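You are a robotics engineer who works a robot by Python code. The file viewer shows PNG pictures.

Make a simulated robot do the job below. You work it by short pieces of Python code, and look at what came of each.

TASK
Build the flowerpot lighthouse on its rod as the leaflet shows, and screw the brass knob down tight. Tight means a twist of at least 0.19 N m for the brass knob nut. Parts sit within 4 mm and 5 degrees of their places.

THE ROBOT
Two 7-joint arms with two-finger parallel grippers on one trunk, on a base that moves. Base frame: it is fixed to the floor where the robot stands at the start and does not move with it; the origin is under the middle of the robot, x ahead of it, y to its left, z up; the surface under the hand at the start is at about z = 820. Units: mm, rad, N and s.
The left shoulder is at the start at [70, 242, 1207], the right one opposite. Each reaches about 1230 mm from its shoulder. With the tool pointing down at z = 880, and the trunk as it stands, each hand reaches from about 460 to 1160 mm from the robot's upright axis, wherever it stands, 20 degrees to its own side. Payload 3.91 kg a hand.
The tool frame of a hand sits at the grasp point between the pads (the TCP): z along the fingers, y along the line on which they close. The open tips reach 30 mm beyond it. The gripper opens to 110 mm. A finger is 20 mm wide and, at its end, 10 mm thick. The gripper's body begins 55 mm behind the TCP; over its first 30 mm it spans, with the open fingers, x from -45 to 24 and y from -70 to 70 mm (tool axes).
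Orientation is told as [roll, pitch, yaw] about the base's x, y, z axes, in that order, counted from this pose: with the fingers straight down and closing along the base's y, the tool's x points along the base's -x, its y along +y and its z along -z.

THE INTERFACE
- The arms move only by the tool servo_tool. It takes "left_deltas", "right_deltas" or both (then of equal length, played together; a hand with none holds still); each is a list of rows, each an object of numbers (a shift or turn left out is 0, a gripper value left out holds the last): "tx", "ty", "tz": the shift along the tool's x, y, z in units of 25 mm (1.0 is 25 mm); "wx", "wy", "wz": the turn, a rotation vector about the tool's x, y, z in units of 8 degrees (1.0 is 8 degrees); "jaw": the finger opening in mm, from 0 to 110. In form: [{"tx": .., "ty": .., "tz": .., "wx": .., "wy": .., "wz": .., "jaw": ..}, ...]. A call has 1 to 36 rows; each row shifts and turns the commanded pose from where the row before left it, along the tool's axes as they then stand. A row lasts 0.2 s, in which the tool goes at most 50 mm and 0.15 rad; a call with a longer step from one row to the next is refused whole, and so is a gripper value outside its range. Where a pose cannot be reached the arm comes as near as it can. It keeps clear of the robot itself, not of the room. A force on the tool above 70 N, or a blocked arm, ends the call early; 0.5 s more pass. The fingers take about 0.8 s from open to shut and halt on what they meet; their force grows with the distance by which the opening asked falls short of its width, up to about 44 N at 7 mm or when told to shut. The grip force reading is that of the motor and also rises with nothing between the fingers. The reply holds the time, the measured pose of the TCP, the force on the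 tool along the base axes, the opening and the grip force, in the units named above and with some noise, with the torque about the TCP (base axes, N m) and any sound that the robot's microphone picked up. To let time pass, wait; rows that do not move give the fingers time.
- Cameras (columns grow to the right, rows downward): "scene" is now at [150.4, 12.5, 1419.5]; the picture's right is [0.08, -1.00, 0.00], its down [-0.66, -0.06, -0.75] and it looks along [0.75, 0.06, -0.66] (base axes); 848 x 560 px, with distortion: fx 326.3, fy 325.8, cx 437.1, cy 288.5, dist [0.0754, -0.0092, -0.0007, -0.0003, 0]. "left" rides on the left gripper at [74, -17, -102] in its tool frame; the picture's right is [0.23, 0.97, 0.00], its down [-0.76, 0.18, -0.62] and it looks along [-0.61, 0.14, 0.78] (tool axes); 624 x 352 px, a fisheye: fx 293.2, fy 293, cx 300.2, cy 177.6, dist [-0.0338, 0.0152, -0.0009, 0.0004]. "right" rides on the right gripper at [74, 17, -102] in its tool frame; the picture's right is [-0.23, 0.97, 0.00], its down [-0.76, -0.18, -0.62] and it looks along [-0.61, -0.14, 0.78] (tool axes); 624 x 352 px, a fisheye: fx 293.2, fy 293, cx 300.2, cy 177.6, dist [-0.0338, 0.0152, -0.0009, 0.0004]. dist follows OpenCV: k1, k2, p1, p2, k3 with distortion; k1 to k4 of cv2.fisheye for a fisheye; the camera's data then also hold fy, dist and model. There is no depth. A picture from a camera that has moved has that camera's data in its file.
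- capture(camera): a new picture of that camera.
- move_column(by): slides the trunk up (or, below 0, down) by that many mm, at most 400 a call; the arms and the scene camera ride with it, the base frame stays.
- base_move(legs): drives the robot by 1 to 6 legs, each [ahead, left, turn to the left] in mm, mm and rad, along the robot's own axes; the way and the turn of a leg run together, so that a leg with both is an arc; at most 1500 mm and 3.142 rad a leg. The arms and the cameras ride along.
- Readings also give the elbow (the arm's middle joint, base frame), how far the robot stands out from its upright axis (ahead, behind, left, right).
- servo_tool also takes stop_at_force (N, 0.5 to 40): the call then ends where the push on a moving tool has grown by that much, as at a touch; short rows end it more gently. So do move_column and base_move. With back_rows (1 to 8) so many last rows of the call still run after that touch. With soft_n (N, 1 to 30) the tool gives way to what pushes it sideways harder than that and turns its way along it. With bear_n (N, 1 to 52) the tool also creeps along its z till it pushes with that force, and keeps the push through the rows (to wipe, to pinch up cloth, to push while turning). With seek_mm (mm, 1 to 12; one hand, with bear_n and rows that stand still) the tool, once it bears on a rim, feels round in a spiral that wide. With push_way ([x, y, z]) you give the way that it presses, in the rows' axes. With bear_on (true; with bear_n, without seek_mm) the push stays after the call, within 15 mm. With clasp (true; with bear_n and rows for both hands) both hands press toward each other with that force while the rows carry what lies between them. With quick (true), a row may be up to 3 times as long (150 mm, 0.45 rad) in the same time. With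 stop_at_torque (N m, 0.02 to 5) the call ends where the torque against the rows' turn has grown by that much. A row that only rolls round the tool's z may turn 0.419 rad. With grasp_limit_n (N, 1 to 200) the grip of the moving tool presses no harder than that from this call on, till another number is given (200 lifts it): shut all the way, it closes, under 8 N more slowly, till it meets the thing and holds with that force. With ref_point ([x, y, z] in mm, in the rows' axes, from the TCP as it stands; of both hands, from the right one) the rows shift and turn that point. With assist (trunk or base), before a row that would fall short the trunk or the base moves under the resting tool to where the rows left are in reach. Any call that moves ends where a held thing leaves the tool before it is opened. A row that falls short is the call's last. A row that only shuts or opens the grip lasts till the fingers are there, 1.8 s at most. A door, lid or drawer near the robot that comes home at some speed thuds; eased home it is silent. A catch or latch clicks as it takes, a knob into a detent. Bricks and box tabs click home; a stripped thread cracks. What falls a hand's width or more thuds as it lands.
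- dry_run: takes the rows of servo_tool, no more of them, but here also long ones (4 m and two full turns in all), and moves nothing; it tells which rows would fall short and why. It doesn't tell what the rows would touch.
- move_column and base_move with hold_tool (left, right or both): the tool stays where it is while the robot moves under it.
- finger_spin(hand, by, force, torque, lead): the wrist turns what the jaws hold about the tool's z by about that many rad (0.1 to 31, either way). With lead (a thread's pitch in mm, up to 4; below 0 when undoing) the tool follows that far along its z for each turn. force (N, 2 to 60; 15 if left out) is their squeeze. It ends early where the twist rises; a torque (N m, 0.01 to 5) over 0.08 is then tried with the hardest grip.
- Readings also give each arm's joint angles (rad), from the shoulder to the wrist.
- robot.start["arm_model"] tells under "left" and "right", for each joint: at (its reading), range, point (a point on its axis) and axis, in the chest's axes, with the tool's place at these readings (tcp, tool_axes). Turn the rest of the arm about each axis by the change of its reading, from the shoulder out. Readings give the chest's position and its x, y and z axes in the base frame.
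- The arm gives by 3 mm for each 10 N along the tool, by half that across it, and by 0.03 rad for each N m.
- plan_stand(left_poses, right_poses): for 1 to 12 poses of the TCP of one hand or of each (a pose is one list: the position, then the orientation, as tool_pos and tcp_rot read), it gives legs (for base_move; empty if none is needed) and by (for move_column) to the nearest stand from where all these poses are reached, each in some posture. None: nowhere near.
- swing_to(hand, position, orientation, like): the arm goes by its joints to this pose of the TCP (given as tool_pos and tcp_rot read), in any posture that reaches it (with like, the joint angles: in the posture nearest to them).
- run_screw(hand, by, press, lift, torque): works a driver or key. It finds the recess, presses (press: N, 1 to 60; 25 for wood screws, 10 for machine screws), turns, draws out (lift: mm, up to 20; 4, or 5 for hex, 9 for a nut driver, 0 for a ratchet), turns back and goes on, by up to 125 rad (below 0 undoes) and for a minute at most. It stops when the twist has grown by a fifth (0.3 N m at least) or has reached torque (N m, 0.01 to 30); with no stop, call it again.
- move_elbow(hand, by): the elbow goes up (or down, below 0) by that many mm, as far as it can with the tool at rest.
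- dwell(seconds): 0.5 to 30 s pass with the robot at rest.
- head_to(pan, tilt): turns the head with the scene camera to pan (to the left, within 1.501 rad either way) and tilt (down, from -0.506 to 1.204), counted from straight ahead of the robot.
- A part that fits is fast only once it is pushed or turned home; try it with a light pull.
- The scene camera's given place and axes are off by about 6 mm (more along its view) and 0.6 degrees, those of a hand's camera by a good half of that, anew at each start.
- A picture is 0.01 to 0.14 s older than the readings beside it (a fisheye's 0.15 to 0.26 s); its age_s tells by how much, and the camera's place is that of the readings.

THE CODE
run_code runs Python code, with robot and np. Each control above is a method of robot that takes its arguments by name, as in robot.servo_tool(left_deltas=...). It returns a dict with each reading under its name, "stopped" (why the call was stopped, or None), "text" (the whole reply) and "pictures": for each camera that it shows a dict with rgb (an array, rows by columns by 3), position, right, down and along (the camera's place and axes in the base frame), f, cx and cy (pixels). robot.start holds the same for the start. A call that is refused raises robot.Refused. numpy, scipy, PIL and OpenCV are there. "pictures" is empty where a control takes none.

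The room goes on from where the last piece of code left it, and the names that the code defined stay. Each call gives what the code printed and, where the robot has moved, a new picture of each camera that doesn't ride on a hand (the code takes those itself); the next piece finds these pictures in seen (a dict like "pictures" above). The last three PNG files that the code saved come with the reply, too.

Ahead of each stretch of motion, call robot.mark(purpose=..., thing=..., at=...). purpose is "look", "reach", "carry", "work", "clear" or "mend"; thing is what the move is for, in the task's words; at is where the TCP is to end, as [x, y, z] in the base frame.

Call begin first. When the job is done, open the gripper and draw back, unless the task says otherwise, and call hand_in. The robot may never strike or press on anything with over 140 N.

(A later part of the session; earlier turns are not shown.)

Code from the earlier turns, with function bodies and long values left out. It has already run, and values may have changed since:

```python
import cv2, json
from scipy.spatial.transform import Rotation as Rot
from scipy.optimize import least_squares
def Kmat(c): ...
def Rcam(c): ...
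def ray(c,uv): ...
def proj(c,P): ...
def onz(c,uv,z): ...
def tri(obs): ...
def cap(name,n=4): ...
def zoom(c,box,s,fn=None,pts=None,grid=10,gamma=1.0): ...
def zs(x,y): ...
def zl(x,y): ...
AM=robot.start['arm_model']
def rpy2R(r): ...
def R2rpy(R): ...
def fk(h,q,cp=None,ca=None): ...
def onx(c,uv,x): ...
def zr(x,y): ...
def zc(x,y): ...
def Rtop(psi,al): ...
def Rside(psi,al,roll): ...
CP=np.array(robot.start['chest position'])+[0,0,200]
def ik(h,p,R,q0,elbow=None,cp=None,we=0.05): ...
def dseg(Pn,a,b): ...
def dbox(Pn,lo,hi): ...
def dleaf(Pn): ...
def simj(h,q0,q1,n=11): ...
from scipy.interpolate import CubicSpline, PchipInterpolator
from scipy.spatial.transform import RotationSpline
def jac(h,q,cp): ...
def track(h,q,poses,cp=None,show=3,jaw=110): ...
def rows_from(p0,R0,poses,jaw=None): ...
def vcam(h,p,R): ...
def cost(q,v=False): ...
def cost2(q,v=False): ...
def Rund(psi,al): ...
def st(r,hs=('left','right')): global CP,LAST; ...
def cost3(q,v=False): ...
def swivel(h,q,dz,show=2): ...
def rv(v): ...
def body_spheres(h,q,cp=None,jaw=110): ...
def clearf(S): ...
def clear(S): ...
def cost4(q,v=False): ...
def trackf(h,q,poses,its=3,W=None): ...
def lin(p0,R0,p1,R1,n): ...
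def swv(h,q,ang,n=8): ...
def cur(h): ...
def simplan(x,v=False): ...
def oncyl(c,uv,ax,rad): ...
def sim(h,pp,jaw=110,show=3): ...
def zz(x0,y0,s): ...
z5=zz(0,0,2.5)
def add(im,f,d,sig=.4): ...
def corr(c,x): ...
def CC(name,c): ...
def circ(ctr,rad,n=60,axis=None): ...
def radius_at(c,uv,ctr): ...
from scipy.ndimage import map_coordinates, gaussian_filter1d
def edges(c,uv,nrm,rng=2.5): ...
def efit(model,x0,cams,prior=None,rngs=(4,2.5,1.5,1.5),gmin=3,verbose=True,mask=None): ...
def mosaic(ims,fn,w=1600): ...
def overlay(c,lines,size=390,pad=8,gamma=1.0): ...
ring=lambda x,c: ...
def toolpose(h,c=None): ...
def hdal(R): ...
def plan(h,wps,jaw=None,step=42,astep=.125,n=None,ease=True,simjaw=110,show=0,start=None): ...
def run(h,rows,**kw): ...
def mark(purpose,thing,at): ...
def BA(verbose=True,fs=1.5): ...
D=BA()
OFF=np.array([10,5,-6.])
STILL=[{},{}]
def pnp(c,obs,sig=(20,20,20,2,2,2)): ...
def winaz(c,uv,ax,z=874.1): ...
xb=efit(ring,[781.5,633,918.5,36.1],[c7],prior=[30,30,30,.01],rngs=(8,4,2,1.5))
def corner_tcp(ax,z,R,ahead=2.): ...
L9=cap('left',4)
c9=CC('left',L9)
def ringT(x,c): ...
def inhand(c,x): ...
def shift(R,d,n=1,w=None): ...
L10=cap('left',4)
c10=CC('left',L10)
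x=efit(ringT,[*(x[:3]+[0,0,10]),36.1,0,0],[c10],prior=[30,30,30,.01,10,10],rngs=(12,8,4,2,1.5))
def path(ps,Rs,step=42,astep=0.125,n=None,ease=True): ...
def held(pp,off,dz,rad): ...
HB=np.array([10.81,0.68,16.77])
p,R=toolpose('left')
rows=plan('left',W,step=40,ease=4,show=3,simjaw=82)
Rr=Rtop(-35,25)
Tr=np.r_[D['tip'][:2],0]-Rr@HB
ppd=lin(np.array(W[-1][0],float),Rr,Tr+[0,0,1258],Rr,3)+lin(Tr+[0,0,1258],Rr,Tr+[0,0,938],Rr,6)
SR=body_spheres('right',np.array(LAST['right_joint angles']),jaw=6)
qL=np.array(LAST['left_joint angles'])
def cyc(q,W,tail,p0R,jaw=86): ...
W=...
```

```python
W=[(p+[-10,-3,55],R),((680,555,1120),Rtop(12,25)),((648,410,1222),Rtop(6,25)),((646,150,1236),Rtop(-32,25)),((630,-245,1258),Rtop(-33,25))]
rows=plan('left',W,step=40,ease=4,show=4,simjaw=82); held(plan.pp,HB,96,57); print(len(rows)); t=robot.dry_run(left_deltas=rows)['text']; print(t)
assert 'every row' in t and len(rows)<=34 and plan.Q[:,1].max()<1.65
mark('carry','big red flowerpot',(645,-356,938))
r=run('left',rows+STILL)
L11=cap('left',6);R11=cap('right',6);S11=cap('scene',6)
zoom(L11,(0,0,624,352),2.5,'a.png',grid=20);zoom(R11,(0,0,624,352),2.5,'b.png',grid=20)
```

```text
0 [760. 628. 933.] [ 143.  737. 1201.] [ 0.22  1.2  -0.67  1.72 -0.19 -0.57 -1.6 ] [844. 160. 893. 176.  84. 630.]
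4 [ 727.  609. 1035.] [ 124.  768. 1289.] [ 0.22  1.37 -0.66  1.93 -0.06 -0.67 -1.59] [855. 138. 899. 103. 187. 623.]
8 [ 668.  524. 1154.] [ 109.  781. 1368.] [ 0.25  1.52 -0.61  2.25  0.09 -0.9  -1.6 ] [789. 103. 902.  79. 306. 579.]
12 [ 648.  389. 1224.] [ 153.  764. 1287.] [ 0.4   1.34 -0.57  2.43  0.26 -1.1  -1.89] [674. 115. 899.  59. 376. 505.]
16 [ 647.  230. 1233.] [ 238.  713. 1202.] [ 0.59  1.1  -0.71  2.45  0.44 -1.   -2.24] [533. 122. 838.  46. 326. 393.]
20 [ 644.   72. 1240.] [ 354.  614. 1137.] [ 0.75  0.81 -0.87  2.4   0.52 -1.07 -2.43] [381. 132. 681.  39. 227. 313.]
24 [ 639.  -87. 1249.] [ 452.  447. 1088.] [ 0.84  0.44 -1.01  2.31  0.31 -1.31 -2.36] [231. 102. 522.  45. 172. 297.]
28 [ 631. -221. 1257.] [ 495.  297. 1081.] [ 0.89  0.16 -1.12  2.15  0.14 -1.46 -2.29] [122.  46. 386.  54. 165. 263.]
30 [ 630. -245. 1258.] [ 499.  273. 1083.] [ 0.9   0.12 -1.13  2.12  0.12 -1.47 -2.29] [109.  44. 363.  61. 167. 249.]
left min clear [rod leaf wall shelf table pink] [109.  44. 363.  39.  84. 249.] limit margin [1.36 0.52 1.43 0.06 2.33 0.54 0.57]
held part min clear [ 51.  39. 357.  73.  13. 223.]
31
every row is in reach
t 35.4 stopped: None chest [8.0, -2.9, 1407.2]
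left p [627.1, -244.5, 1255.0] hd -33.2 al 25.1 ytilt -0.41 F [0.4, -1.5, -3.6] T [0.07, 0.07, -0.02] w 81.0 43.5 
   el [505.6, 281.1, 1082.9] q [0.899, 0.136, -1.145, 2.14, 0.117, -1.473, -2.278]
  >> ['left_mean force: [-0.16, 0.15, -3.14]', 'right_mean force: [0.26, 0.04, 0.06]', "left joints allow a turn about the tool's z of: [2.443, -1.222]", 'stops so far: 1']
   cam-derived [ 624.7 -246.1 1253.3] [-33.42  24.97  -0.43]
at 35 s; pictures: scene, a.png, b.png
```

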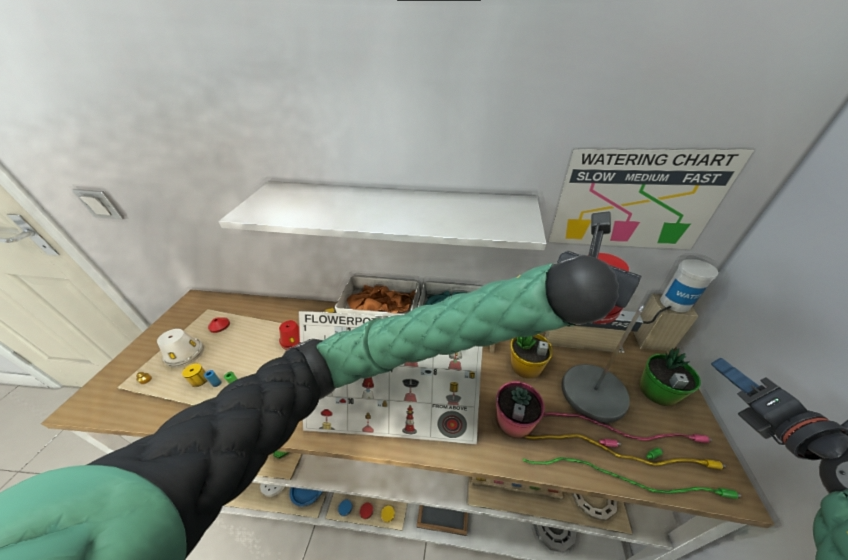

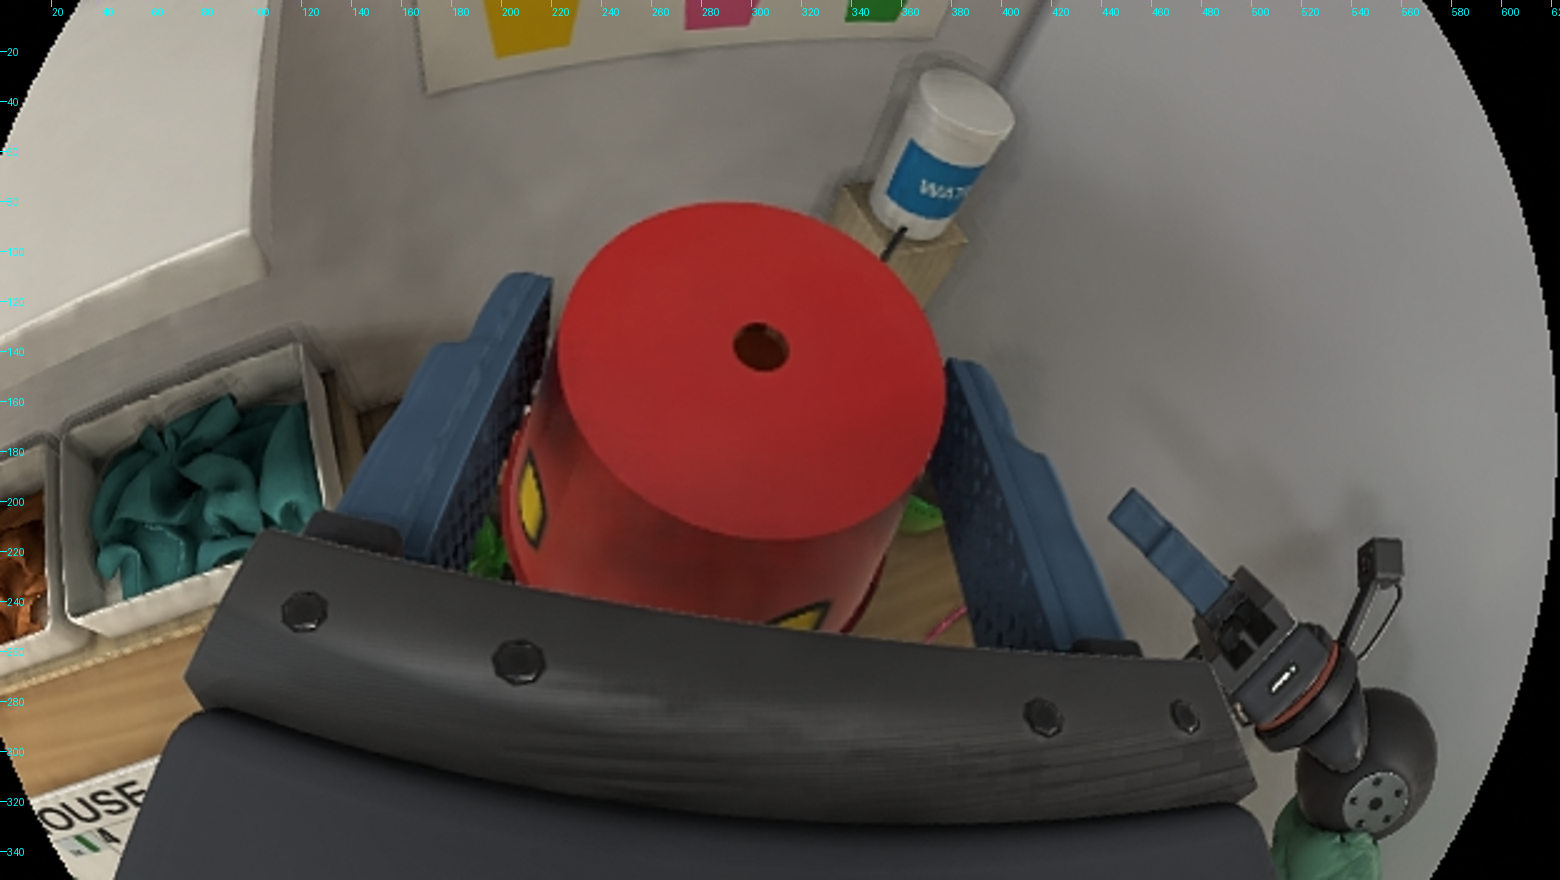

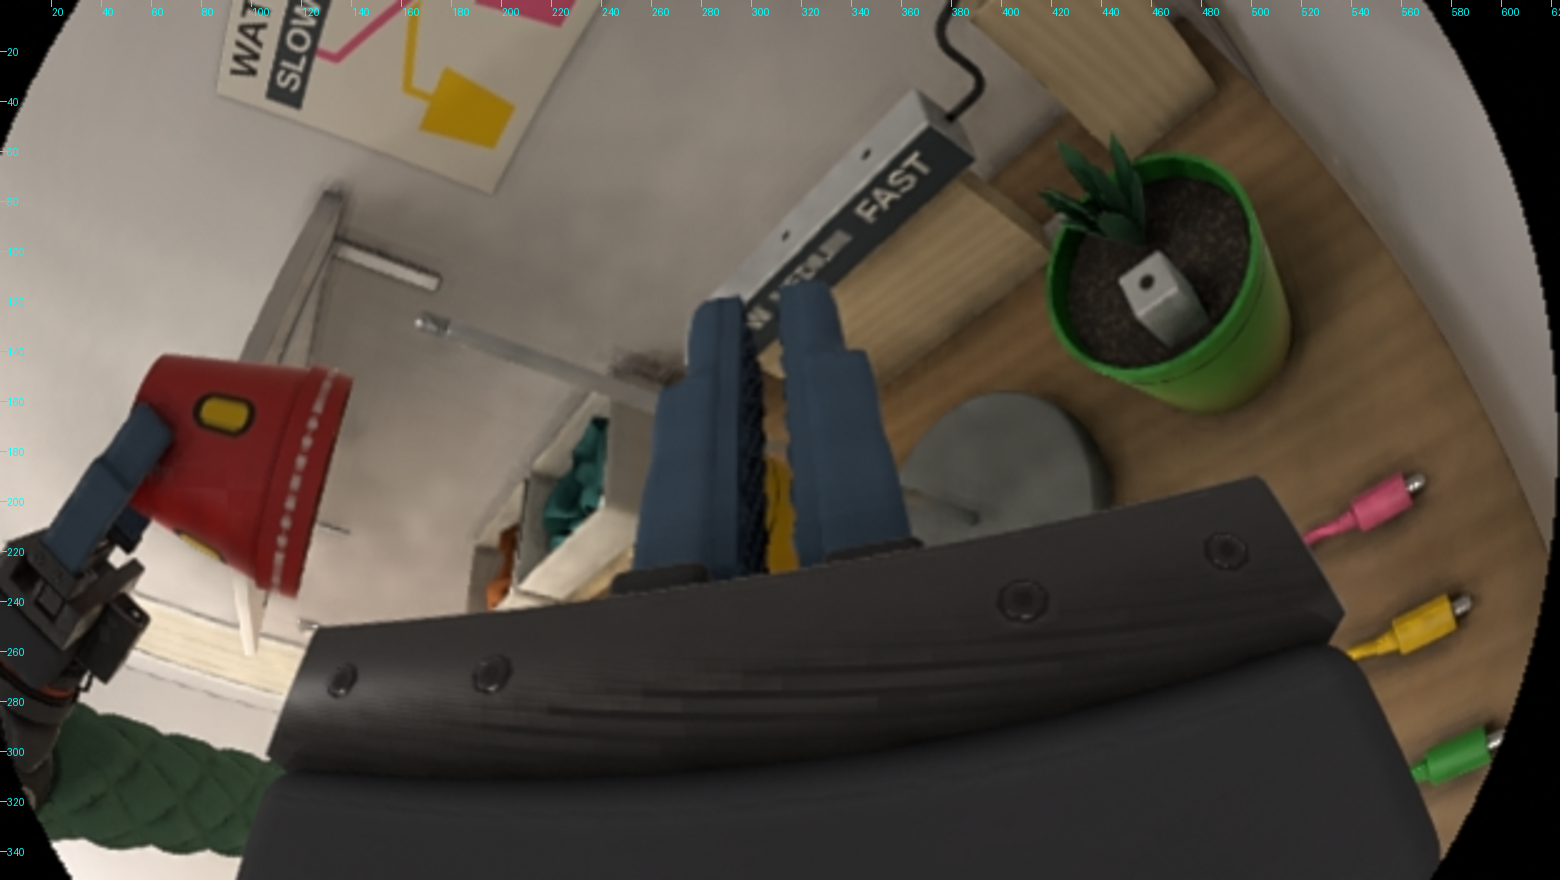

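```python
c11=CC('left',L11); p,R=toolpose('left',L11)
xh=efit(ringT,[*(p+R@HB),36.1,0,0],[c11],prior=[30,30,30,.01,10,10],rngs=(8,4,2,1.5)); inhand(L11,xh)
def cone_sil(c,top,ax,r0,h0,r1,h1,n=25):
    """silhouette lines of a cone frustum, h measured down from top along ax"""
    o=c['position']-top; oz=o@ax; orad=o-oz*ax; dist=np.linalg.norm(orad); e1=orad/dist; e2=np.cross(ax,e1)
    k=(r1-r0)/(h1-h0); rr_=r0+k*(-oz-h0); ph=np.arccos(np.clip(rr_/dist,-1,1)); hs=np.linspace(h0,h1,n); rs=r0+k*(hs-h0)
    return [top-hs[:,None]*ax+rs[:,None]*(np.cos(ph)*e1+s*np.sin(ph)*e2) for s in (1,-1)]
def arc(c,ctr,ax,rad,a0,a1,n=25):
    o=c['position']-ctr; e1=o-(o@ax)*ax; e1/=np.linalg.norm(e1); e2=np.cross(ax,e1); a=np.radians(np.linspace(a0,a1,n))
    return ctr+rad*(np.cos(a)[:,None]*e1+np.sin(a)[:,None]*e2)
r11=CC('right',R11); AX=rv(np.radians([xh[4],xh[5],0]))[:,2]
def potm(x,c):
    top=x[:3]; k,H,rr_=x[3:6]
    return cone_sil(c,top,AX,36.1+2*k,2,36.1+74*k,74)+cone_sil(c,top,AX,rr_,H-14,rr_,H-2,6)+[arc(c,top,AX,36.1,-80,80),arc(c,top-H*AX,AX,rr_,100,260)]
xr=efit(potm,[*xh[:3],.197,95.5,55],[r11],prior=[10,10,10,.02,3,3],rngs=(6,4,2,1.5)); print('right - left',xr[:3]-xh[:3])
Z=np.array([0,0,1.])
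def rodm(x,c): return cone_sil(c,np.r_[x[:2],1142.],Z,x[2],15,x[2],290,60)
def rmask(c,uv): return (uv[:,0]<240)|(uv[:,0]>366) if c['model']=='fisheye' else np.ones(len(uv),bool)
s11=CC('scene',S11)
xrod=efit(rodm,[*D['tip'][:2],4],[r11,s11],prior=[5,5,.5],rngs=(2.5,1.5,1.5),gmin=1.5,mask=rmask)
mosaic([overlay(r11,potm(xr,r11),700),zoom(r11,(150,110,215,150),13,pts=np.concatenate([proj(r11,l) for l in rodm(xrod,r11)]),grid=10),overlay(s11,rodm(xrod,s11),600),zoom(R11,(160,118,190,140),25,grid=5)],'a.png')
```

```text
fit [ 640.71 -257.2  1255.72   36.1     0.04   -0.17] +- [0.06 0.06 0.13 0.01 0.15 0.15] n 66 med 0.08 px
   in tool: [10.44  0.41 16.6 ] axis [ 0.906 -0.005 -0.424]
  fit [ 643.41 -252.89 1259.88    0.2    95.25   53.55] +- [0.78 1.4  0.58 0.   0.54 0.26] n 117 med 0.16 px
right - left [2.701 4.312 4.161]
  fit [ 662.24 -366.11    3.88] +- [0.08 0.07 0.06] n 168 med 0.14 px
at 35 s; pictures: a.png
```

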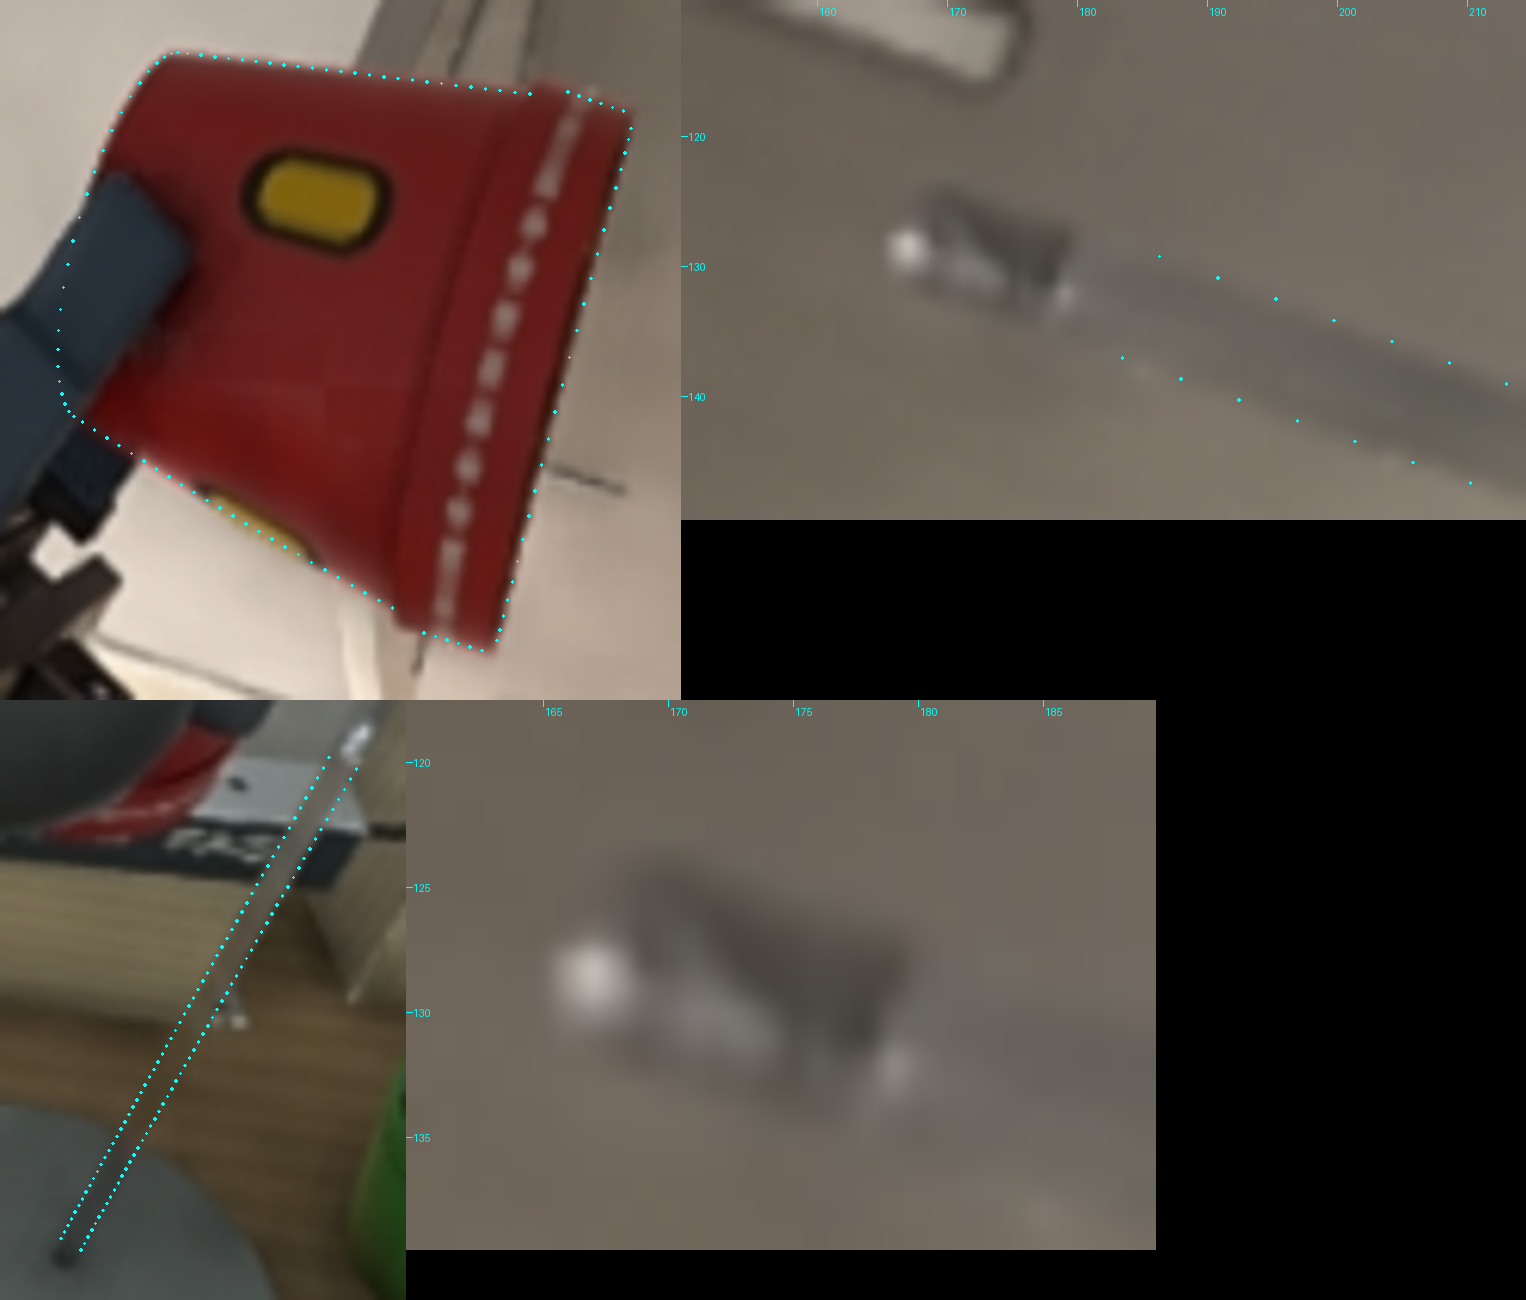

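```python
p,R=toolpose('left'); HB=R.T@(xh[:3]-p); ROD=np.array([662.0,-366.0])
Rr=Rtop(-33,25)
def T_for(z,off,R,xy=None): return np.r_[ROD if xy is None else xy,z]-R@off
W=[(T_for(1256,HB,Rr,ROD+[-3,18]),Rr),(T_for(1236,HB,Rr),Rr),(T_for(1160,HB,Rr),Rr)]
rows=plan('left',W,step=24,ease=2,simjaw=82); print([np.round(a+b@HB).tolist() for a,b in plan.pp])
r=run('left',rows+STILL)
L12=cap('left',6);R12=cap('right',8);S12=cap('scene',8)
c12=CC('left',L12);r12=CC('right',R12);s12=CC('scene',S12); p,R=toolpose('left',L12)
xh=efit(ringT,[*(p+R@HB),36.1,0,0],[c12],prior=[30,30,30,.01,10,10],rngs=(8,4,2,1.5)); inhand(L12,xh)
zoom(c12,(0,0,624,352),2.5,'a.png',grid=20,gamma=.7);zoom(R12,(0,0,624,352),2.5,'b.png',grid=20); zoom(S12,(540,220,700,430),5,'c.png')
```

```text
left min clear [rod leaf wall shelf table pink] [ 33.  40. 252.  71. 141. 154.] limit margin [2.   0.37 1.3  0.39 2.76 0.54 0.73]
[[642.0, -264.0, 1256.0], [645.0, -279.0, 1256.0], [650.0, -300.0, 1256.0], [654.0, -322.0, 1256.0], [658.0, -343.0, 1256.0], [661.0, -361.0, 1247.0], [662.0, -366.0, 1226.0], [662.0, -366.0, 1204.0], [662.0, -366.0, 1182.0], [662.0, -366.0, 1167.0], [662.0, -366.0, 1160.0]]
t 38.5 stopped: None chest [8.5, -4.0, 1407.1]
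left p [647.9, -353.4, 1159.0] hd -32.8 al 24.8 ytilt -0.07 F [0.3, 0.9, -2.9] T [0.03, 0.02, 0.0] w 81.0 42.9 
   el [480.1, 205.6, 1056.3] q [0.841, 0.0, -1.258, 1.874, -0.042, -1.314, -2.208]
  >> ['left_mean force: [0.09, -0.11, -3.27]', 'right_mean force: [-0.03, 0.16, -0.17]', "left joints allow a turn about the tool's z of: [2.269, -1.047]", 'stops so far: 1']
   cam-derived [ 646.7 -354.4 1158.4] [-32.89  24.88  -0.11]
  fit [ 662.81 -365.38 1160.72   36.1    -0.28   -0.12] +- [0.06 0.06 0.13 0.01 0.15 0.16] n 66 med 0.08 px
   in tool: [10.35  0.4  16.7 ] axis [ 0.905 -0.005 -0.425]
at 39 s; pictures: scene, a.png, b.png, c.png
```

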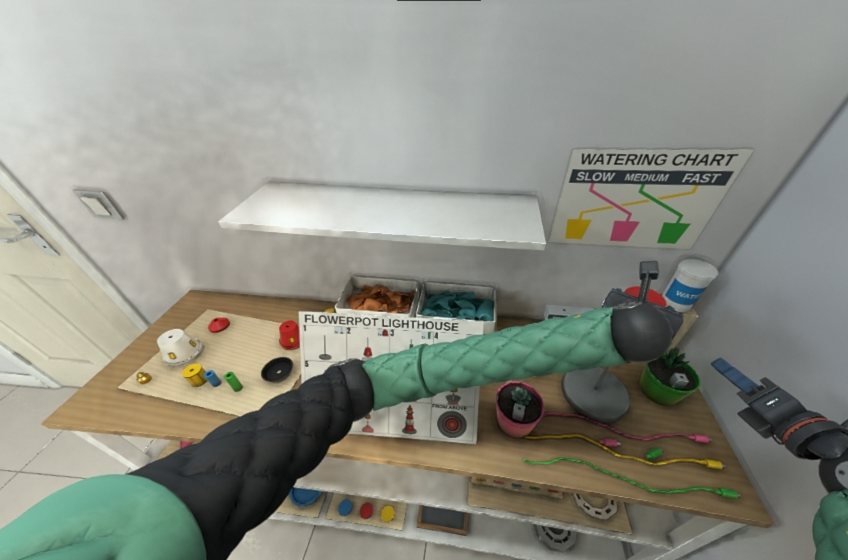

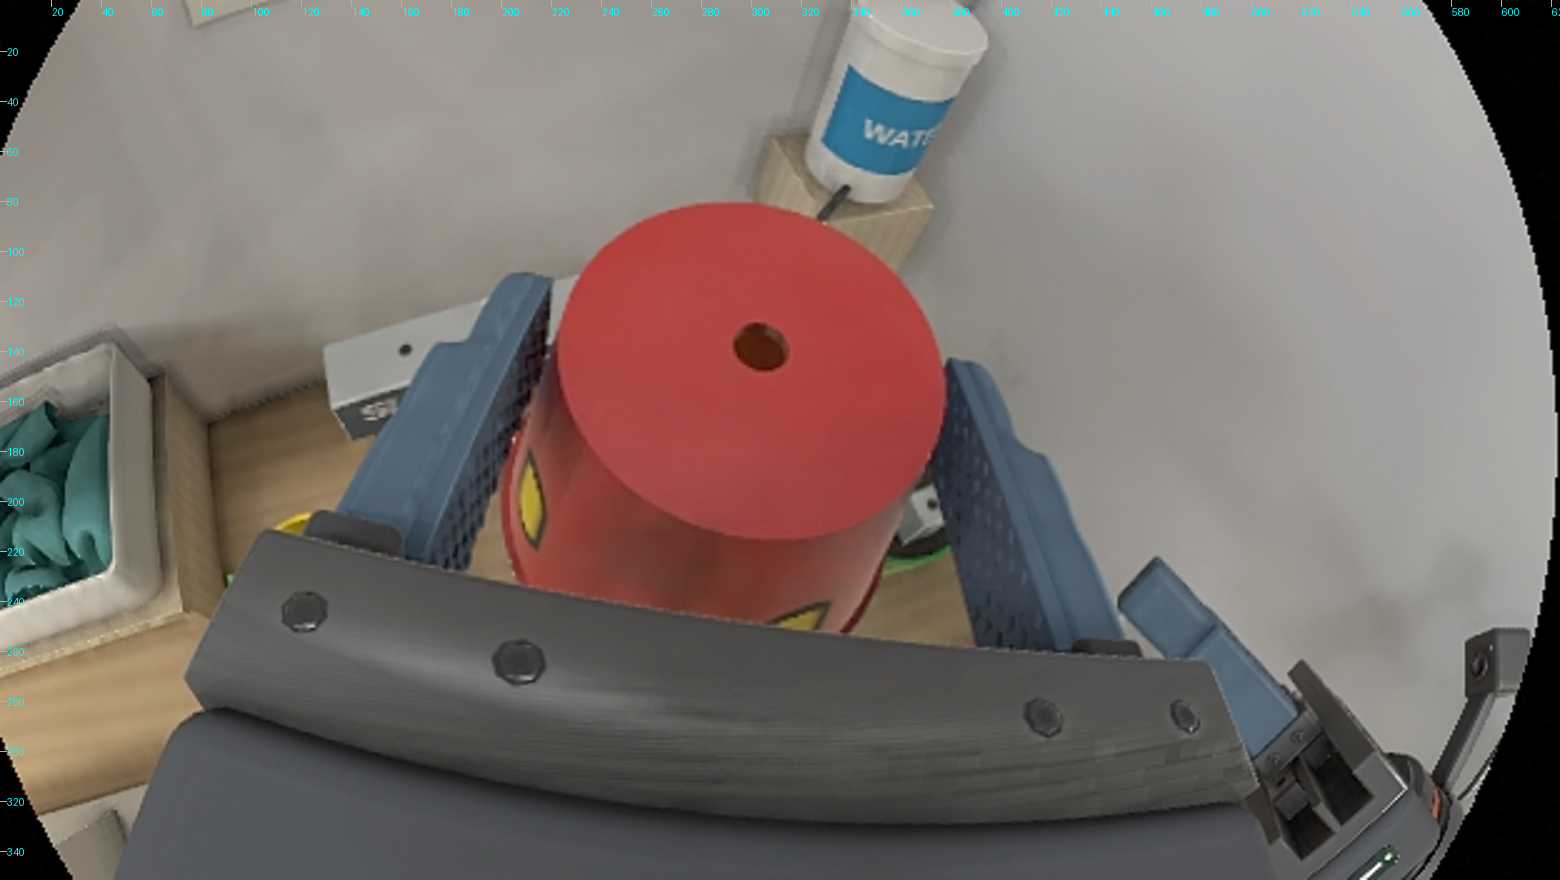

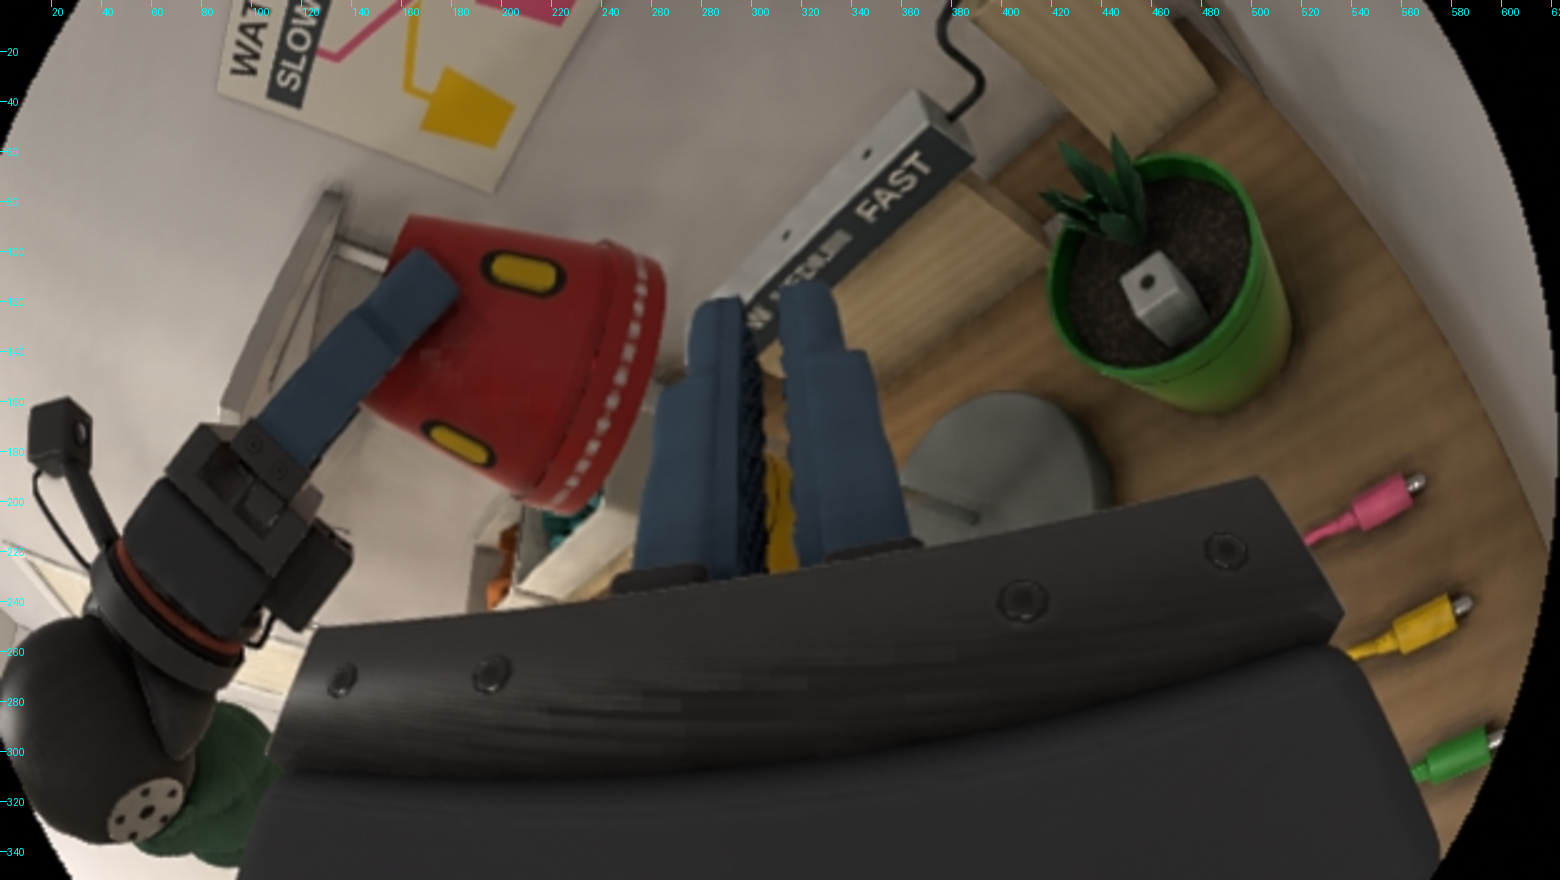

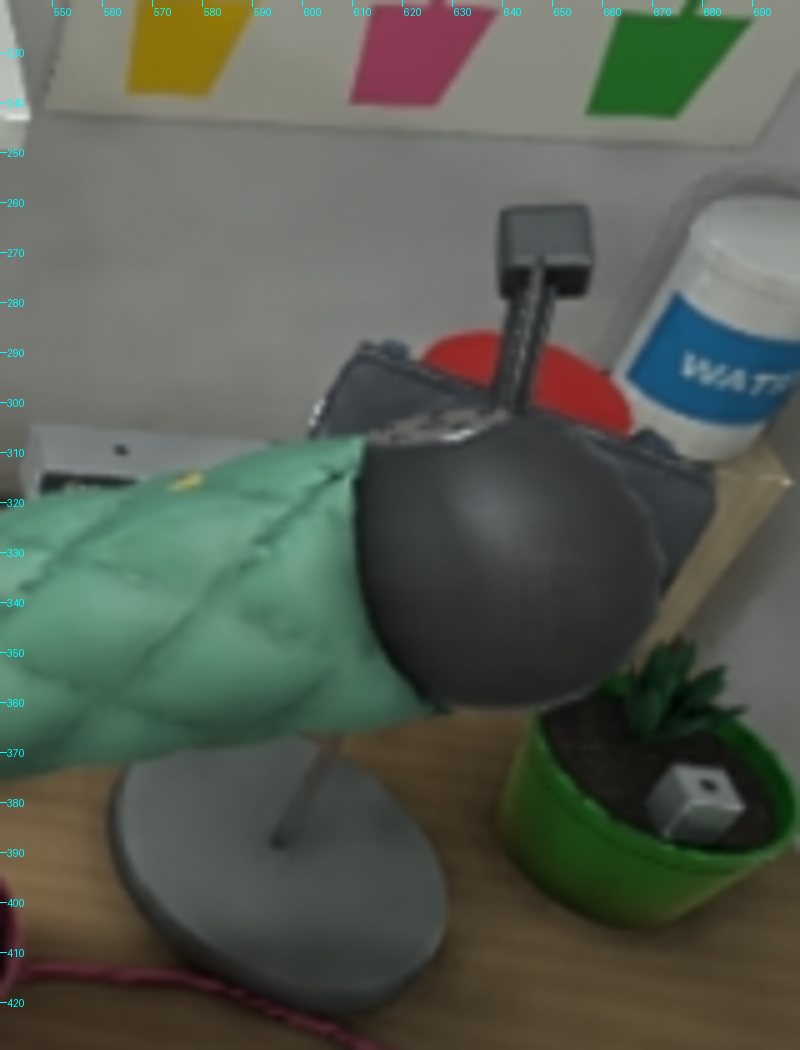

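```python
def gray(c): return cv2.cvtColor(c['rgb'],cv2.COLOR_RGB2GRAY).astype(np.float32)
def match(cA,cB,uv,h=7,s=12):
    """where the patch around uv of picture A lies in picture B (subpixel)"""
    A,B=gray(cA),gray(cB); T=cv2.getRectSubPix(A,(2*h+1,2*h+1),tuple(map(float,uv))); S=cv2.getRectSubPix(B,(2*(h+s)+1,2*(h+s)+1),tuple(map(float,uv)))
    m=cv2.matchTemplate(S,T,cv2.TM_CCOEFF_NORMED); j,i=np.unravel_index(m.argmax(),m.shape); u=np.array(uv,float)+[i-s,j-s]
    Tn=(T-T.mean())/T.std()
    def f(d):
        yy,xx=np.mgrid[-h:h+1,-h:h+1]; Q=map_coordinates(B,[yy+u[1]+d[1],xx+u[0]+d[0]],order=3,mode='nearest'); return ((Q-Q.mean())/Q.std()-Tn).ravel()
    return u+least_squares(f,[0.1,0.1],diff_step=1e-2,max_nfev=15).x,m.max()
def register(ref,c,pts,sig=(1,1,1,.3,.3,.3),h=7):
    obs=[]
    for X in pts:
        uv=proj(ref,X); u,q=match(ref,c,uv,h)
        if q>.85: obs.append((X,u))
    print('reg n',len(obs),end=' '); return pnp(c,obs,sig)
RPTS=[D['gc'],D['m2'],D['m3'],onz(r11,z5(1412,484),830),onz(r11,z5(1460,607),830),onx(r11,z5(494,149),945),onx(r11,z5(445,68),945),onx(r11,z5(300,100),945),onx(r11,z5(900,185),812)]
SPTS=[D['gc'],D['pc'],onz(s11,(698,438),830),onz(s11,(710,465),830),onz(s11,(653,454),830),onz(s11,(451,424),880),onx(s11,(578,238),945),onx(s11,(667,242),945),onx(s11,(600,178),945),onx(s11,(689,294),830),D['foot']]
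r12r=register(r11,r12,RPTS); s12r=register(s11,s12,SPTS)
AX=rv(np.radians([xh[4],xh[5],0]))[:,2]
def potm2(x,c):
    top=x[:3]; k,H,rr_=x[3:6]
    return cone_sil(c,top,AX,36.1+2*k,2,36.1+72*k,72)+cone_sil(c,top,AX,rr_,H-14,rr_,H-2,6)+[arc(c,top,AX,36.1,-80,80),arc(c,top-H*AX,AX,rr_,-80,80)]
xr=efit(potm2,[*xh[:3],.197,95.5,54],[r12r],prior=[10,10,10,.02,3,3],rngs=(6,4,2,1.5))
def latoff(c,X,ref):
    d=np.array(ref[:2])-c['position'][:2]; d/=np.linalg.norm(d); n=np.array([-d[1],d[0]]); return n,(np.array(X[:2])-ref[:2])@n,(np.array(X[:2])-ref[:2])@d
nR,oR,dR=latoff(r12r,xr,xrod); print('right view: n',nR,'pot-rod',oR,'depth',dR,' left-frame says',latoff(r12r,xh,xrod)[1], 'dz',xr[2]-xh[2])
topm=lambda x,c:[arc(c,x[:3],AX,36.1,105,255,40)]
xs_=efit(topm,xh[:3],[s12r],prior=[10,10,1],rngs=(3,2,1.5))
nS,oS,dS=latoff(s12r,xs_,xrod); print('scene view: n',nS,'pot-rod',oS,'depth',dS,' left-frame says',latoff(s12r,xh,xrod)[1])
e=np.linalg.solve(np.array([nR,nS]),[oR,oS]); print('pot - rod',e,' => rod in left frame',xh[:2]-e)
print('left cam check', [(k,(proj(c12,D[k])-z5(*u)).round(1)) for k,u in dict(m1=(405,350),gc=(931,505)).items()])
mosaic([overlay(r12r,potm2(xr,r12r),750),overlay(s12r,topm(xs_,s12r),750)],'a.png')
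```

```text
reg n 9 pnp [-0.31  0.01  0.01 -0.02 -0.01 -0.01] rms 0.04
reg n 11 pnp [ 0.08  0.07 -0.12 -0.   -0.02 -0.  ] rms 0.18
  fit [ 668.52 -358.29 1163.34    0.21   97.06   55.08] +- [0.69 0.72 0.11 0.   0.4  0.26] n 105 med 0.17 px
right view: n [-0.734  0.68 ] pot-rod 0.7063858911210625 depth 9.99909630555206  left-frame says 0.08126483056450985 dz 2.6224000040785995
  fit [ 665.81 -365.67 1160.47] +- [1.25 0.9  1.01] n 43 med 0.09 px
scene view: n [0.585 0.811] pot-rod 2.444738321451202 depth 2.6389127764916314  left-frame says 0.9269154567054843
pot - rod [1.097 2.223]  => rod in left frame [ 661.714 -367.599]
left cam check [('m1', array([-0.9, -0.3])), ('gc', array([ 0.2, -0.3]))]
at 39 s; pictures: a.png
```

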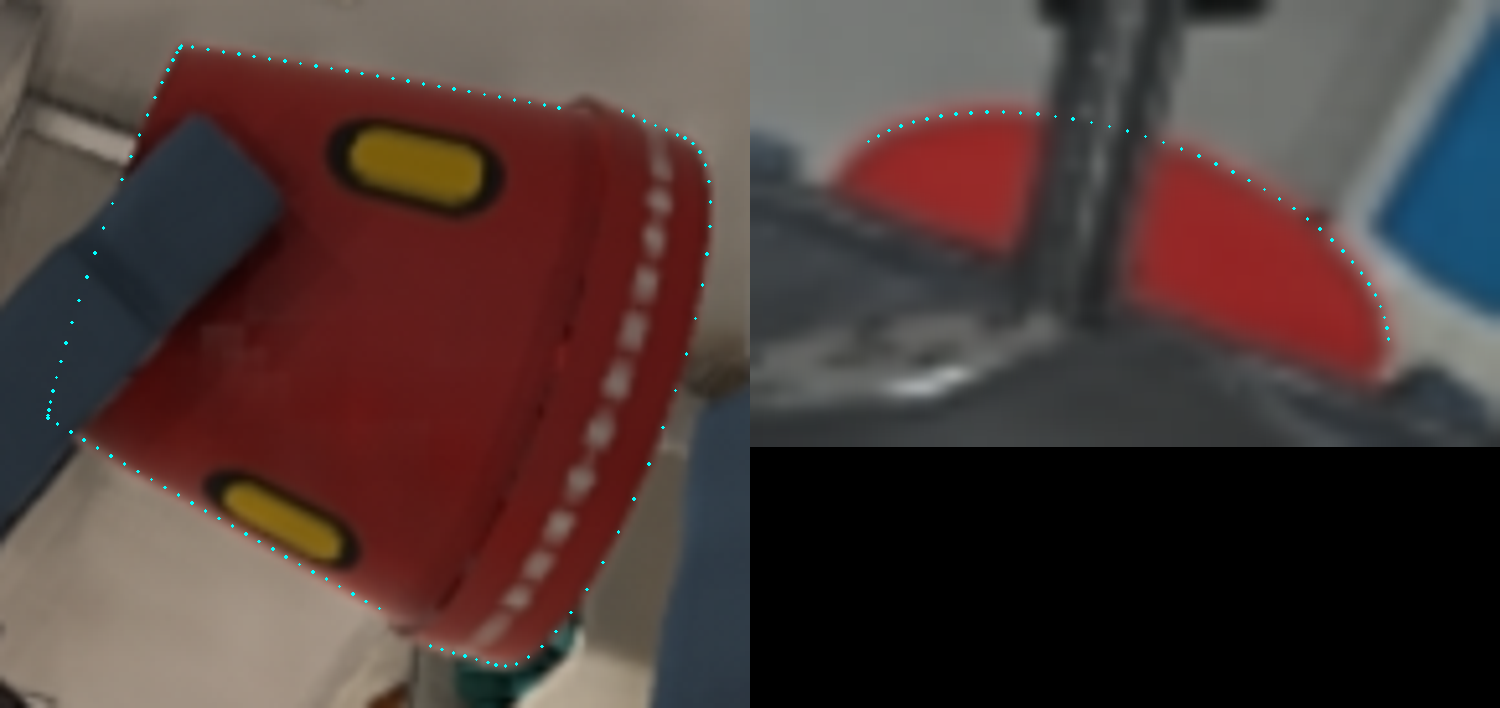

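```python
print('tip z (right frame)',oncyl(r11,(166.3,127.2),xrod,0)[0])
e=np.array([.75,1.55]); p,R=toolpose('left')
rows=shift(R,[-e[0],-e[1],-7],2)+shift(R,[0,0,-5],3)+STILL
r=run('left',rows,stop_at_force=2.5)
L13=cap('left',10); c13=CC('left',L13); p,R=toolpose('left',L13)
xh=efit(ringT,[*(p+R@HB),36.1,0,0],[c13],prior=[30,30,30,.01,10,10],rngs=(8,4,2,1.5)); inhand(L13,xh)
pts=np.r_[proj(c13,circ(xh[:3],5.25,30)),proj(c13,circ([661.8,-367,1140.5],3.5,16))]
mosaic([zoom(c12,(286,122,322,156),20,gamma=.5,grid=5),zoom(c13,(286,122,322,156),20,gamma=.5,grid=5,pts=pts)],'a.png')
```

```text
tip z (right frame) 1145.926067651673
t 40.1 stopped: None chest [8.5, -4.0, 1407.1]
left p [646.8, -354.3, 1147.0] hd -32.8 al 24.8 ytilt -0.07 F [0.3, -0.9, -2.6] T [0.04, 0.1, 0.06] w 81.0 43.1 
   el [475.6, 208.3, 1050.8] q [0.831, 0.003, -1.271, 1.868, -0.056, -1.302, -2.199]
  >> ['left_mean force: [0.2, 0.09, -3.13]', 'right_mean force: [0.17, -0.15, -0.2]', "left joints allow a turn about the tool's z of: [2.269, -1.047]", 'stops so far: 1']
   cam-derived [ 645.1 -355.9 1146.8] [-32.81  24.81  -0.15]
  fit [ 661.25 -366.8  1149.2    36.1    -0.31   -0.2 ] +- [0.06 0.06 0.13 0.01 0.15 0.16] n 66 med 0.09 px
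   in tool: [10.33  0.4  16.7 ] axis [ 0.905 -0.005 -0.425]
at 40 s; pictures: scene, a.png
```

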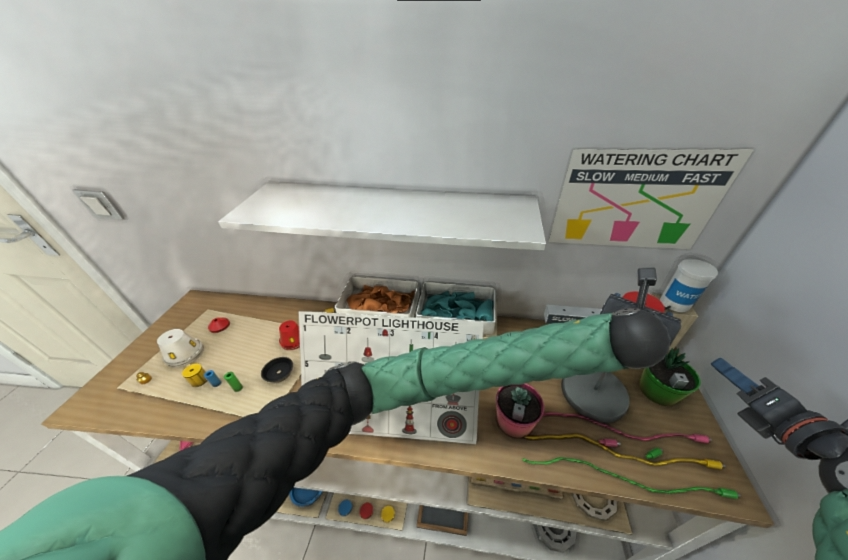

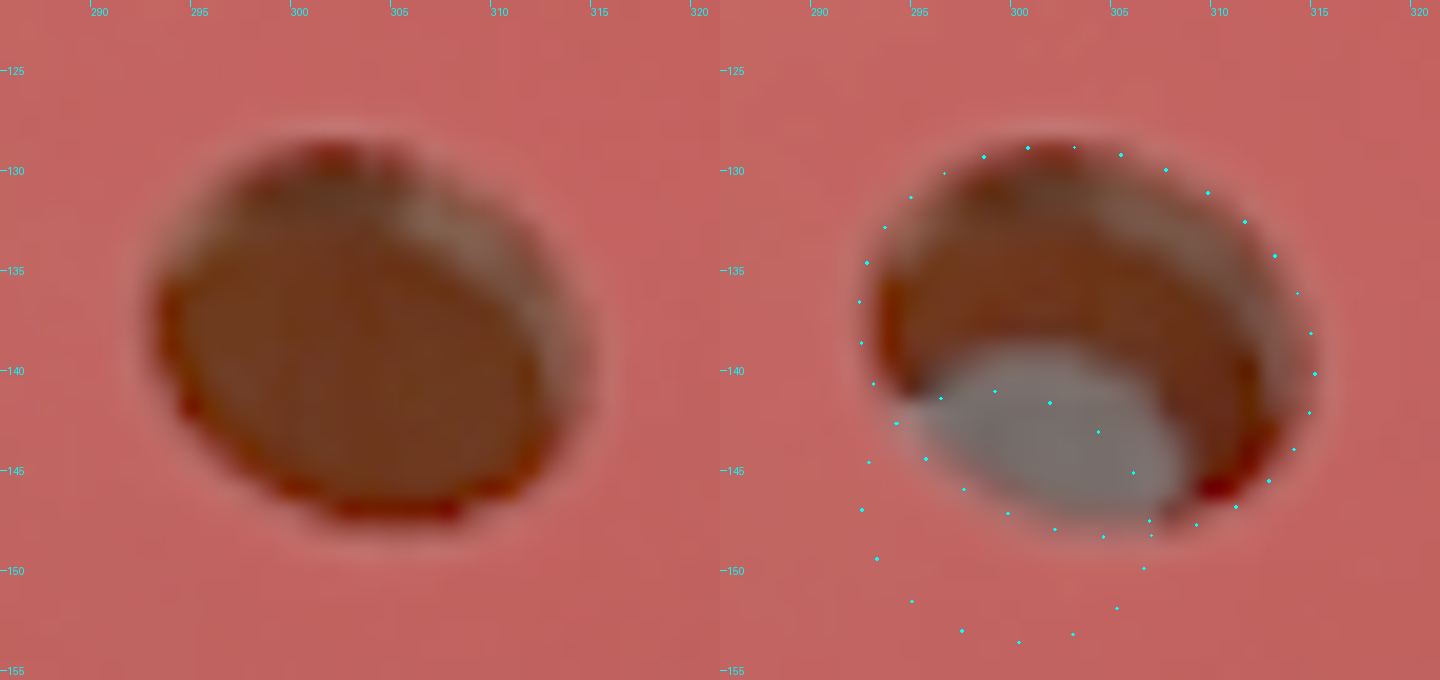

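```python
arcpts=[(295.6,141.2),(298,139.4),(301.5,138.6),(304.5,139.3),(307,141.2),(308.6,144),(309,146)]
for zt in (1142,1143.3,1144.5):
    X=np.array([onz(c13,u,zt)[:2] for u in arcpts])
    for rr_ in (None,3.5,4):
        s=least_squares(lambda x:np.linalg.norm(X-x[:2],axis=1)-(x[2] if rr_ is None else rr_),[661,-367,3.5]); print(zt,rr_,s.x.round(2),'rod-hole',(s.x[:2]-xh[:2]).round(2),np.abs(s.fun).max().round(2))
R13=cap('right',8); r13=register(r11,CC('right',R13),RPTS)
xr=efit(potm2,xr+[-1,-1.5,-12,0,0,0],[r13],prior=[10,10,10,.02,3,3],rngs=(6,4,2,1.5)); print(latoff(r13,xr,xrod),xr[2]-xh[2])
```

```text
1142 None [ 662.05 -367.92    3.4 ] rod-hole [ 0.79 -1.12] 0.07
1142 3.5 [ 661.95 -367.82    3.5 ] rod-hole [ 0.7  -1.03] 0.09
1142 4 [ 661.48 -367.36    3.5 ] rod-hole [ 0.23 -0.56] 0.36
1143.3 None [ 661.42 -367.28    3.36] rod-hole [ 0.17 -0.48] 0.07
1143.3 3.5 [ 661.29 -367.15    3.5 ] rod-hole [ 0.04 -0.35] 0.1
1143.3 4 [ 660.82 -366.68    3.5 ] rod-hole [-0.43  0.11] 0.38
1144.5 None [ 660.85 -366.69    3.32] rod-hole [-0.41  0.11] 0.07
1144.5 3.5 [ 660.68 -366.52    3.5 ] rod-hole [-0.57  0.27] 0.11
1144.5 4 [ 660.21 -366.06    3.5 ] rod-hole [-1.04  0.73] 0.39
reg n 9 pnp [-0.28  0.01  0.03 -0.01 -0.   -0.01] rms 0.04
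  fit [ 667.12 -360.13 1151.11    0.2    96.63   54.8 ] +- [0.67 0.71 0.1  0.   0.4  0.22] n 101 med 0.19 px
(array([-0.734,  0.68 ]), np.float64(0.48690839847810574), np.float64(7.700591762889335)) 1.9161629507361795
at 40 s; pictures: none, as the robot has not moved
```

```python
ROD=np.array([661.4,-367.2]); ZT=1143.5
p,R=toolpose('left')
r=run('left',shift(R,[.15,-.4,-5],3)+shift(R,[0,0,-9],3),stop_at_force=3)
if not r['stopped']:
    pA=toolpose('left')[0]
    r=run('left',shift(R,[0,0,-85],w=[1,2,3,3,3,2,1])+STILL)
    L14=cap('left',6); c14=CC('left',L14); p,R=toolpose('left',L14)
    xh=efit(ringT,[*(p+R@HB),36.1,0,0],[c14],prior=[30,30,30,.01,10,10],rngs=(8,4,2,1.5)); inhand(L14,xh)
    def rodup(z0,z1): return lambda x,c: cone_sil(c,np.r_[x[:2],z1],Z,x[2],0,x[2],z1-z0,40)
    m=rodup(xh[2]+3,ZT-13); xo=efit(m,[*ROD,4],[c14],prior=[1.5,1.5,.1],rngs=(4,2,1.5)); print('rod-hole',xo[:2]-xh[:2])
    zoom(c14,(160,0,460,260),4,'a.png',pts=np.concatenate([proj(c14,l) for l in m(xo,c14)]+[proj(c14,circ(xh[:3],5.25,20))]))
```

```text
t 41.6 stopped: None chest [8.5, -3.9, 1407.1]
left p [647.4, -356.0, 1134.2] hd -32.7 al 24.8 ytilt -0.07 F [0.4, -1.2, -2.4] T [0.01, 0.02, -0.01] w 81.0 43.5 
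   el [477.5, 211.2, 1047.1] q [0.822, 0.009, -1.279, 1.855, -0.068, -1.283, -2.189]
  >> ["left joints allow a turn about the tool's z of: [2.269, -1.047]", 'stops so far: 1']
   cam-derived [ 645.8 -356.1 1133.4] [-32.8   24.94  -0.11]
t 43.6 stopped: None chest [8.5, -4.9, 1407.7]
left p [646.8, -355.8, 1047.8] hd -32.8 al 24.8 ytilt -0.07 F [-0.8, 0.5, -3.0] T [0.0, 0.07, -0.03] w 81.0 43.1 
   el [446.4, 226.3, 1015.1] q [0.747, 0.035, -1.337, 1.778, -0.166, -1.168, -2.131]
  >> ['left_mean force: [0.02, 0.34, -3.35]', 'right_mean force: [-0.05, 0.02, 0.1]', "left joints allow a turn about the tool's z of: [2.269, -1.047]", 'stops so far: 1']
   cam-derived [ 646.2 -356.8 1046.3] [-32.74  25.03  -0.12]
  fit [ 662.35 -367.66 1048.66   36.1    -0.31   -0.14] +- [0.06 0.06 0.12 0.01 0.16 0.17] n 64 med 0.11 px
   in tool: [10.41  0.41 16.69] axis [ 0.904 -0.005 -0.428]
  fit [ 661.84 -366.91    3.99] +- [0.85 0.87 0.06] n 71 med 0.17 px
rod-hole [-0.512  0.745]
at 44 s; pictures: scene, a.png
```

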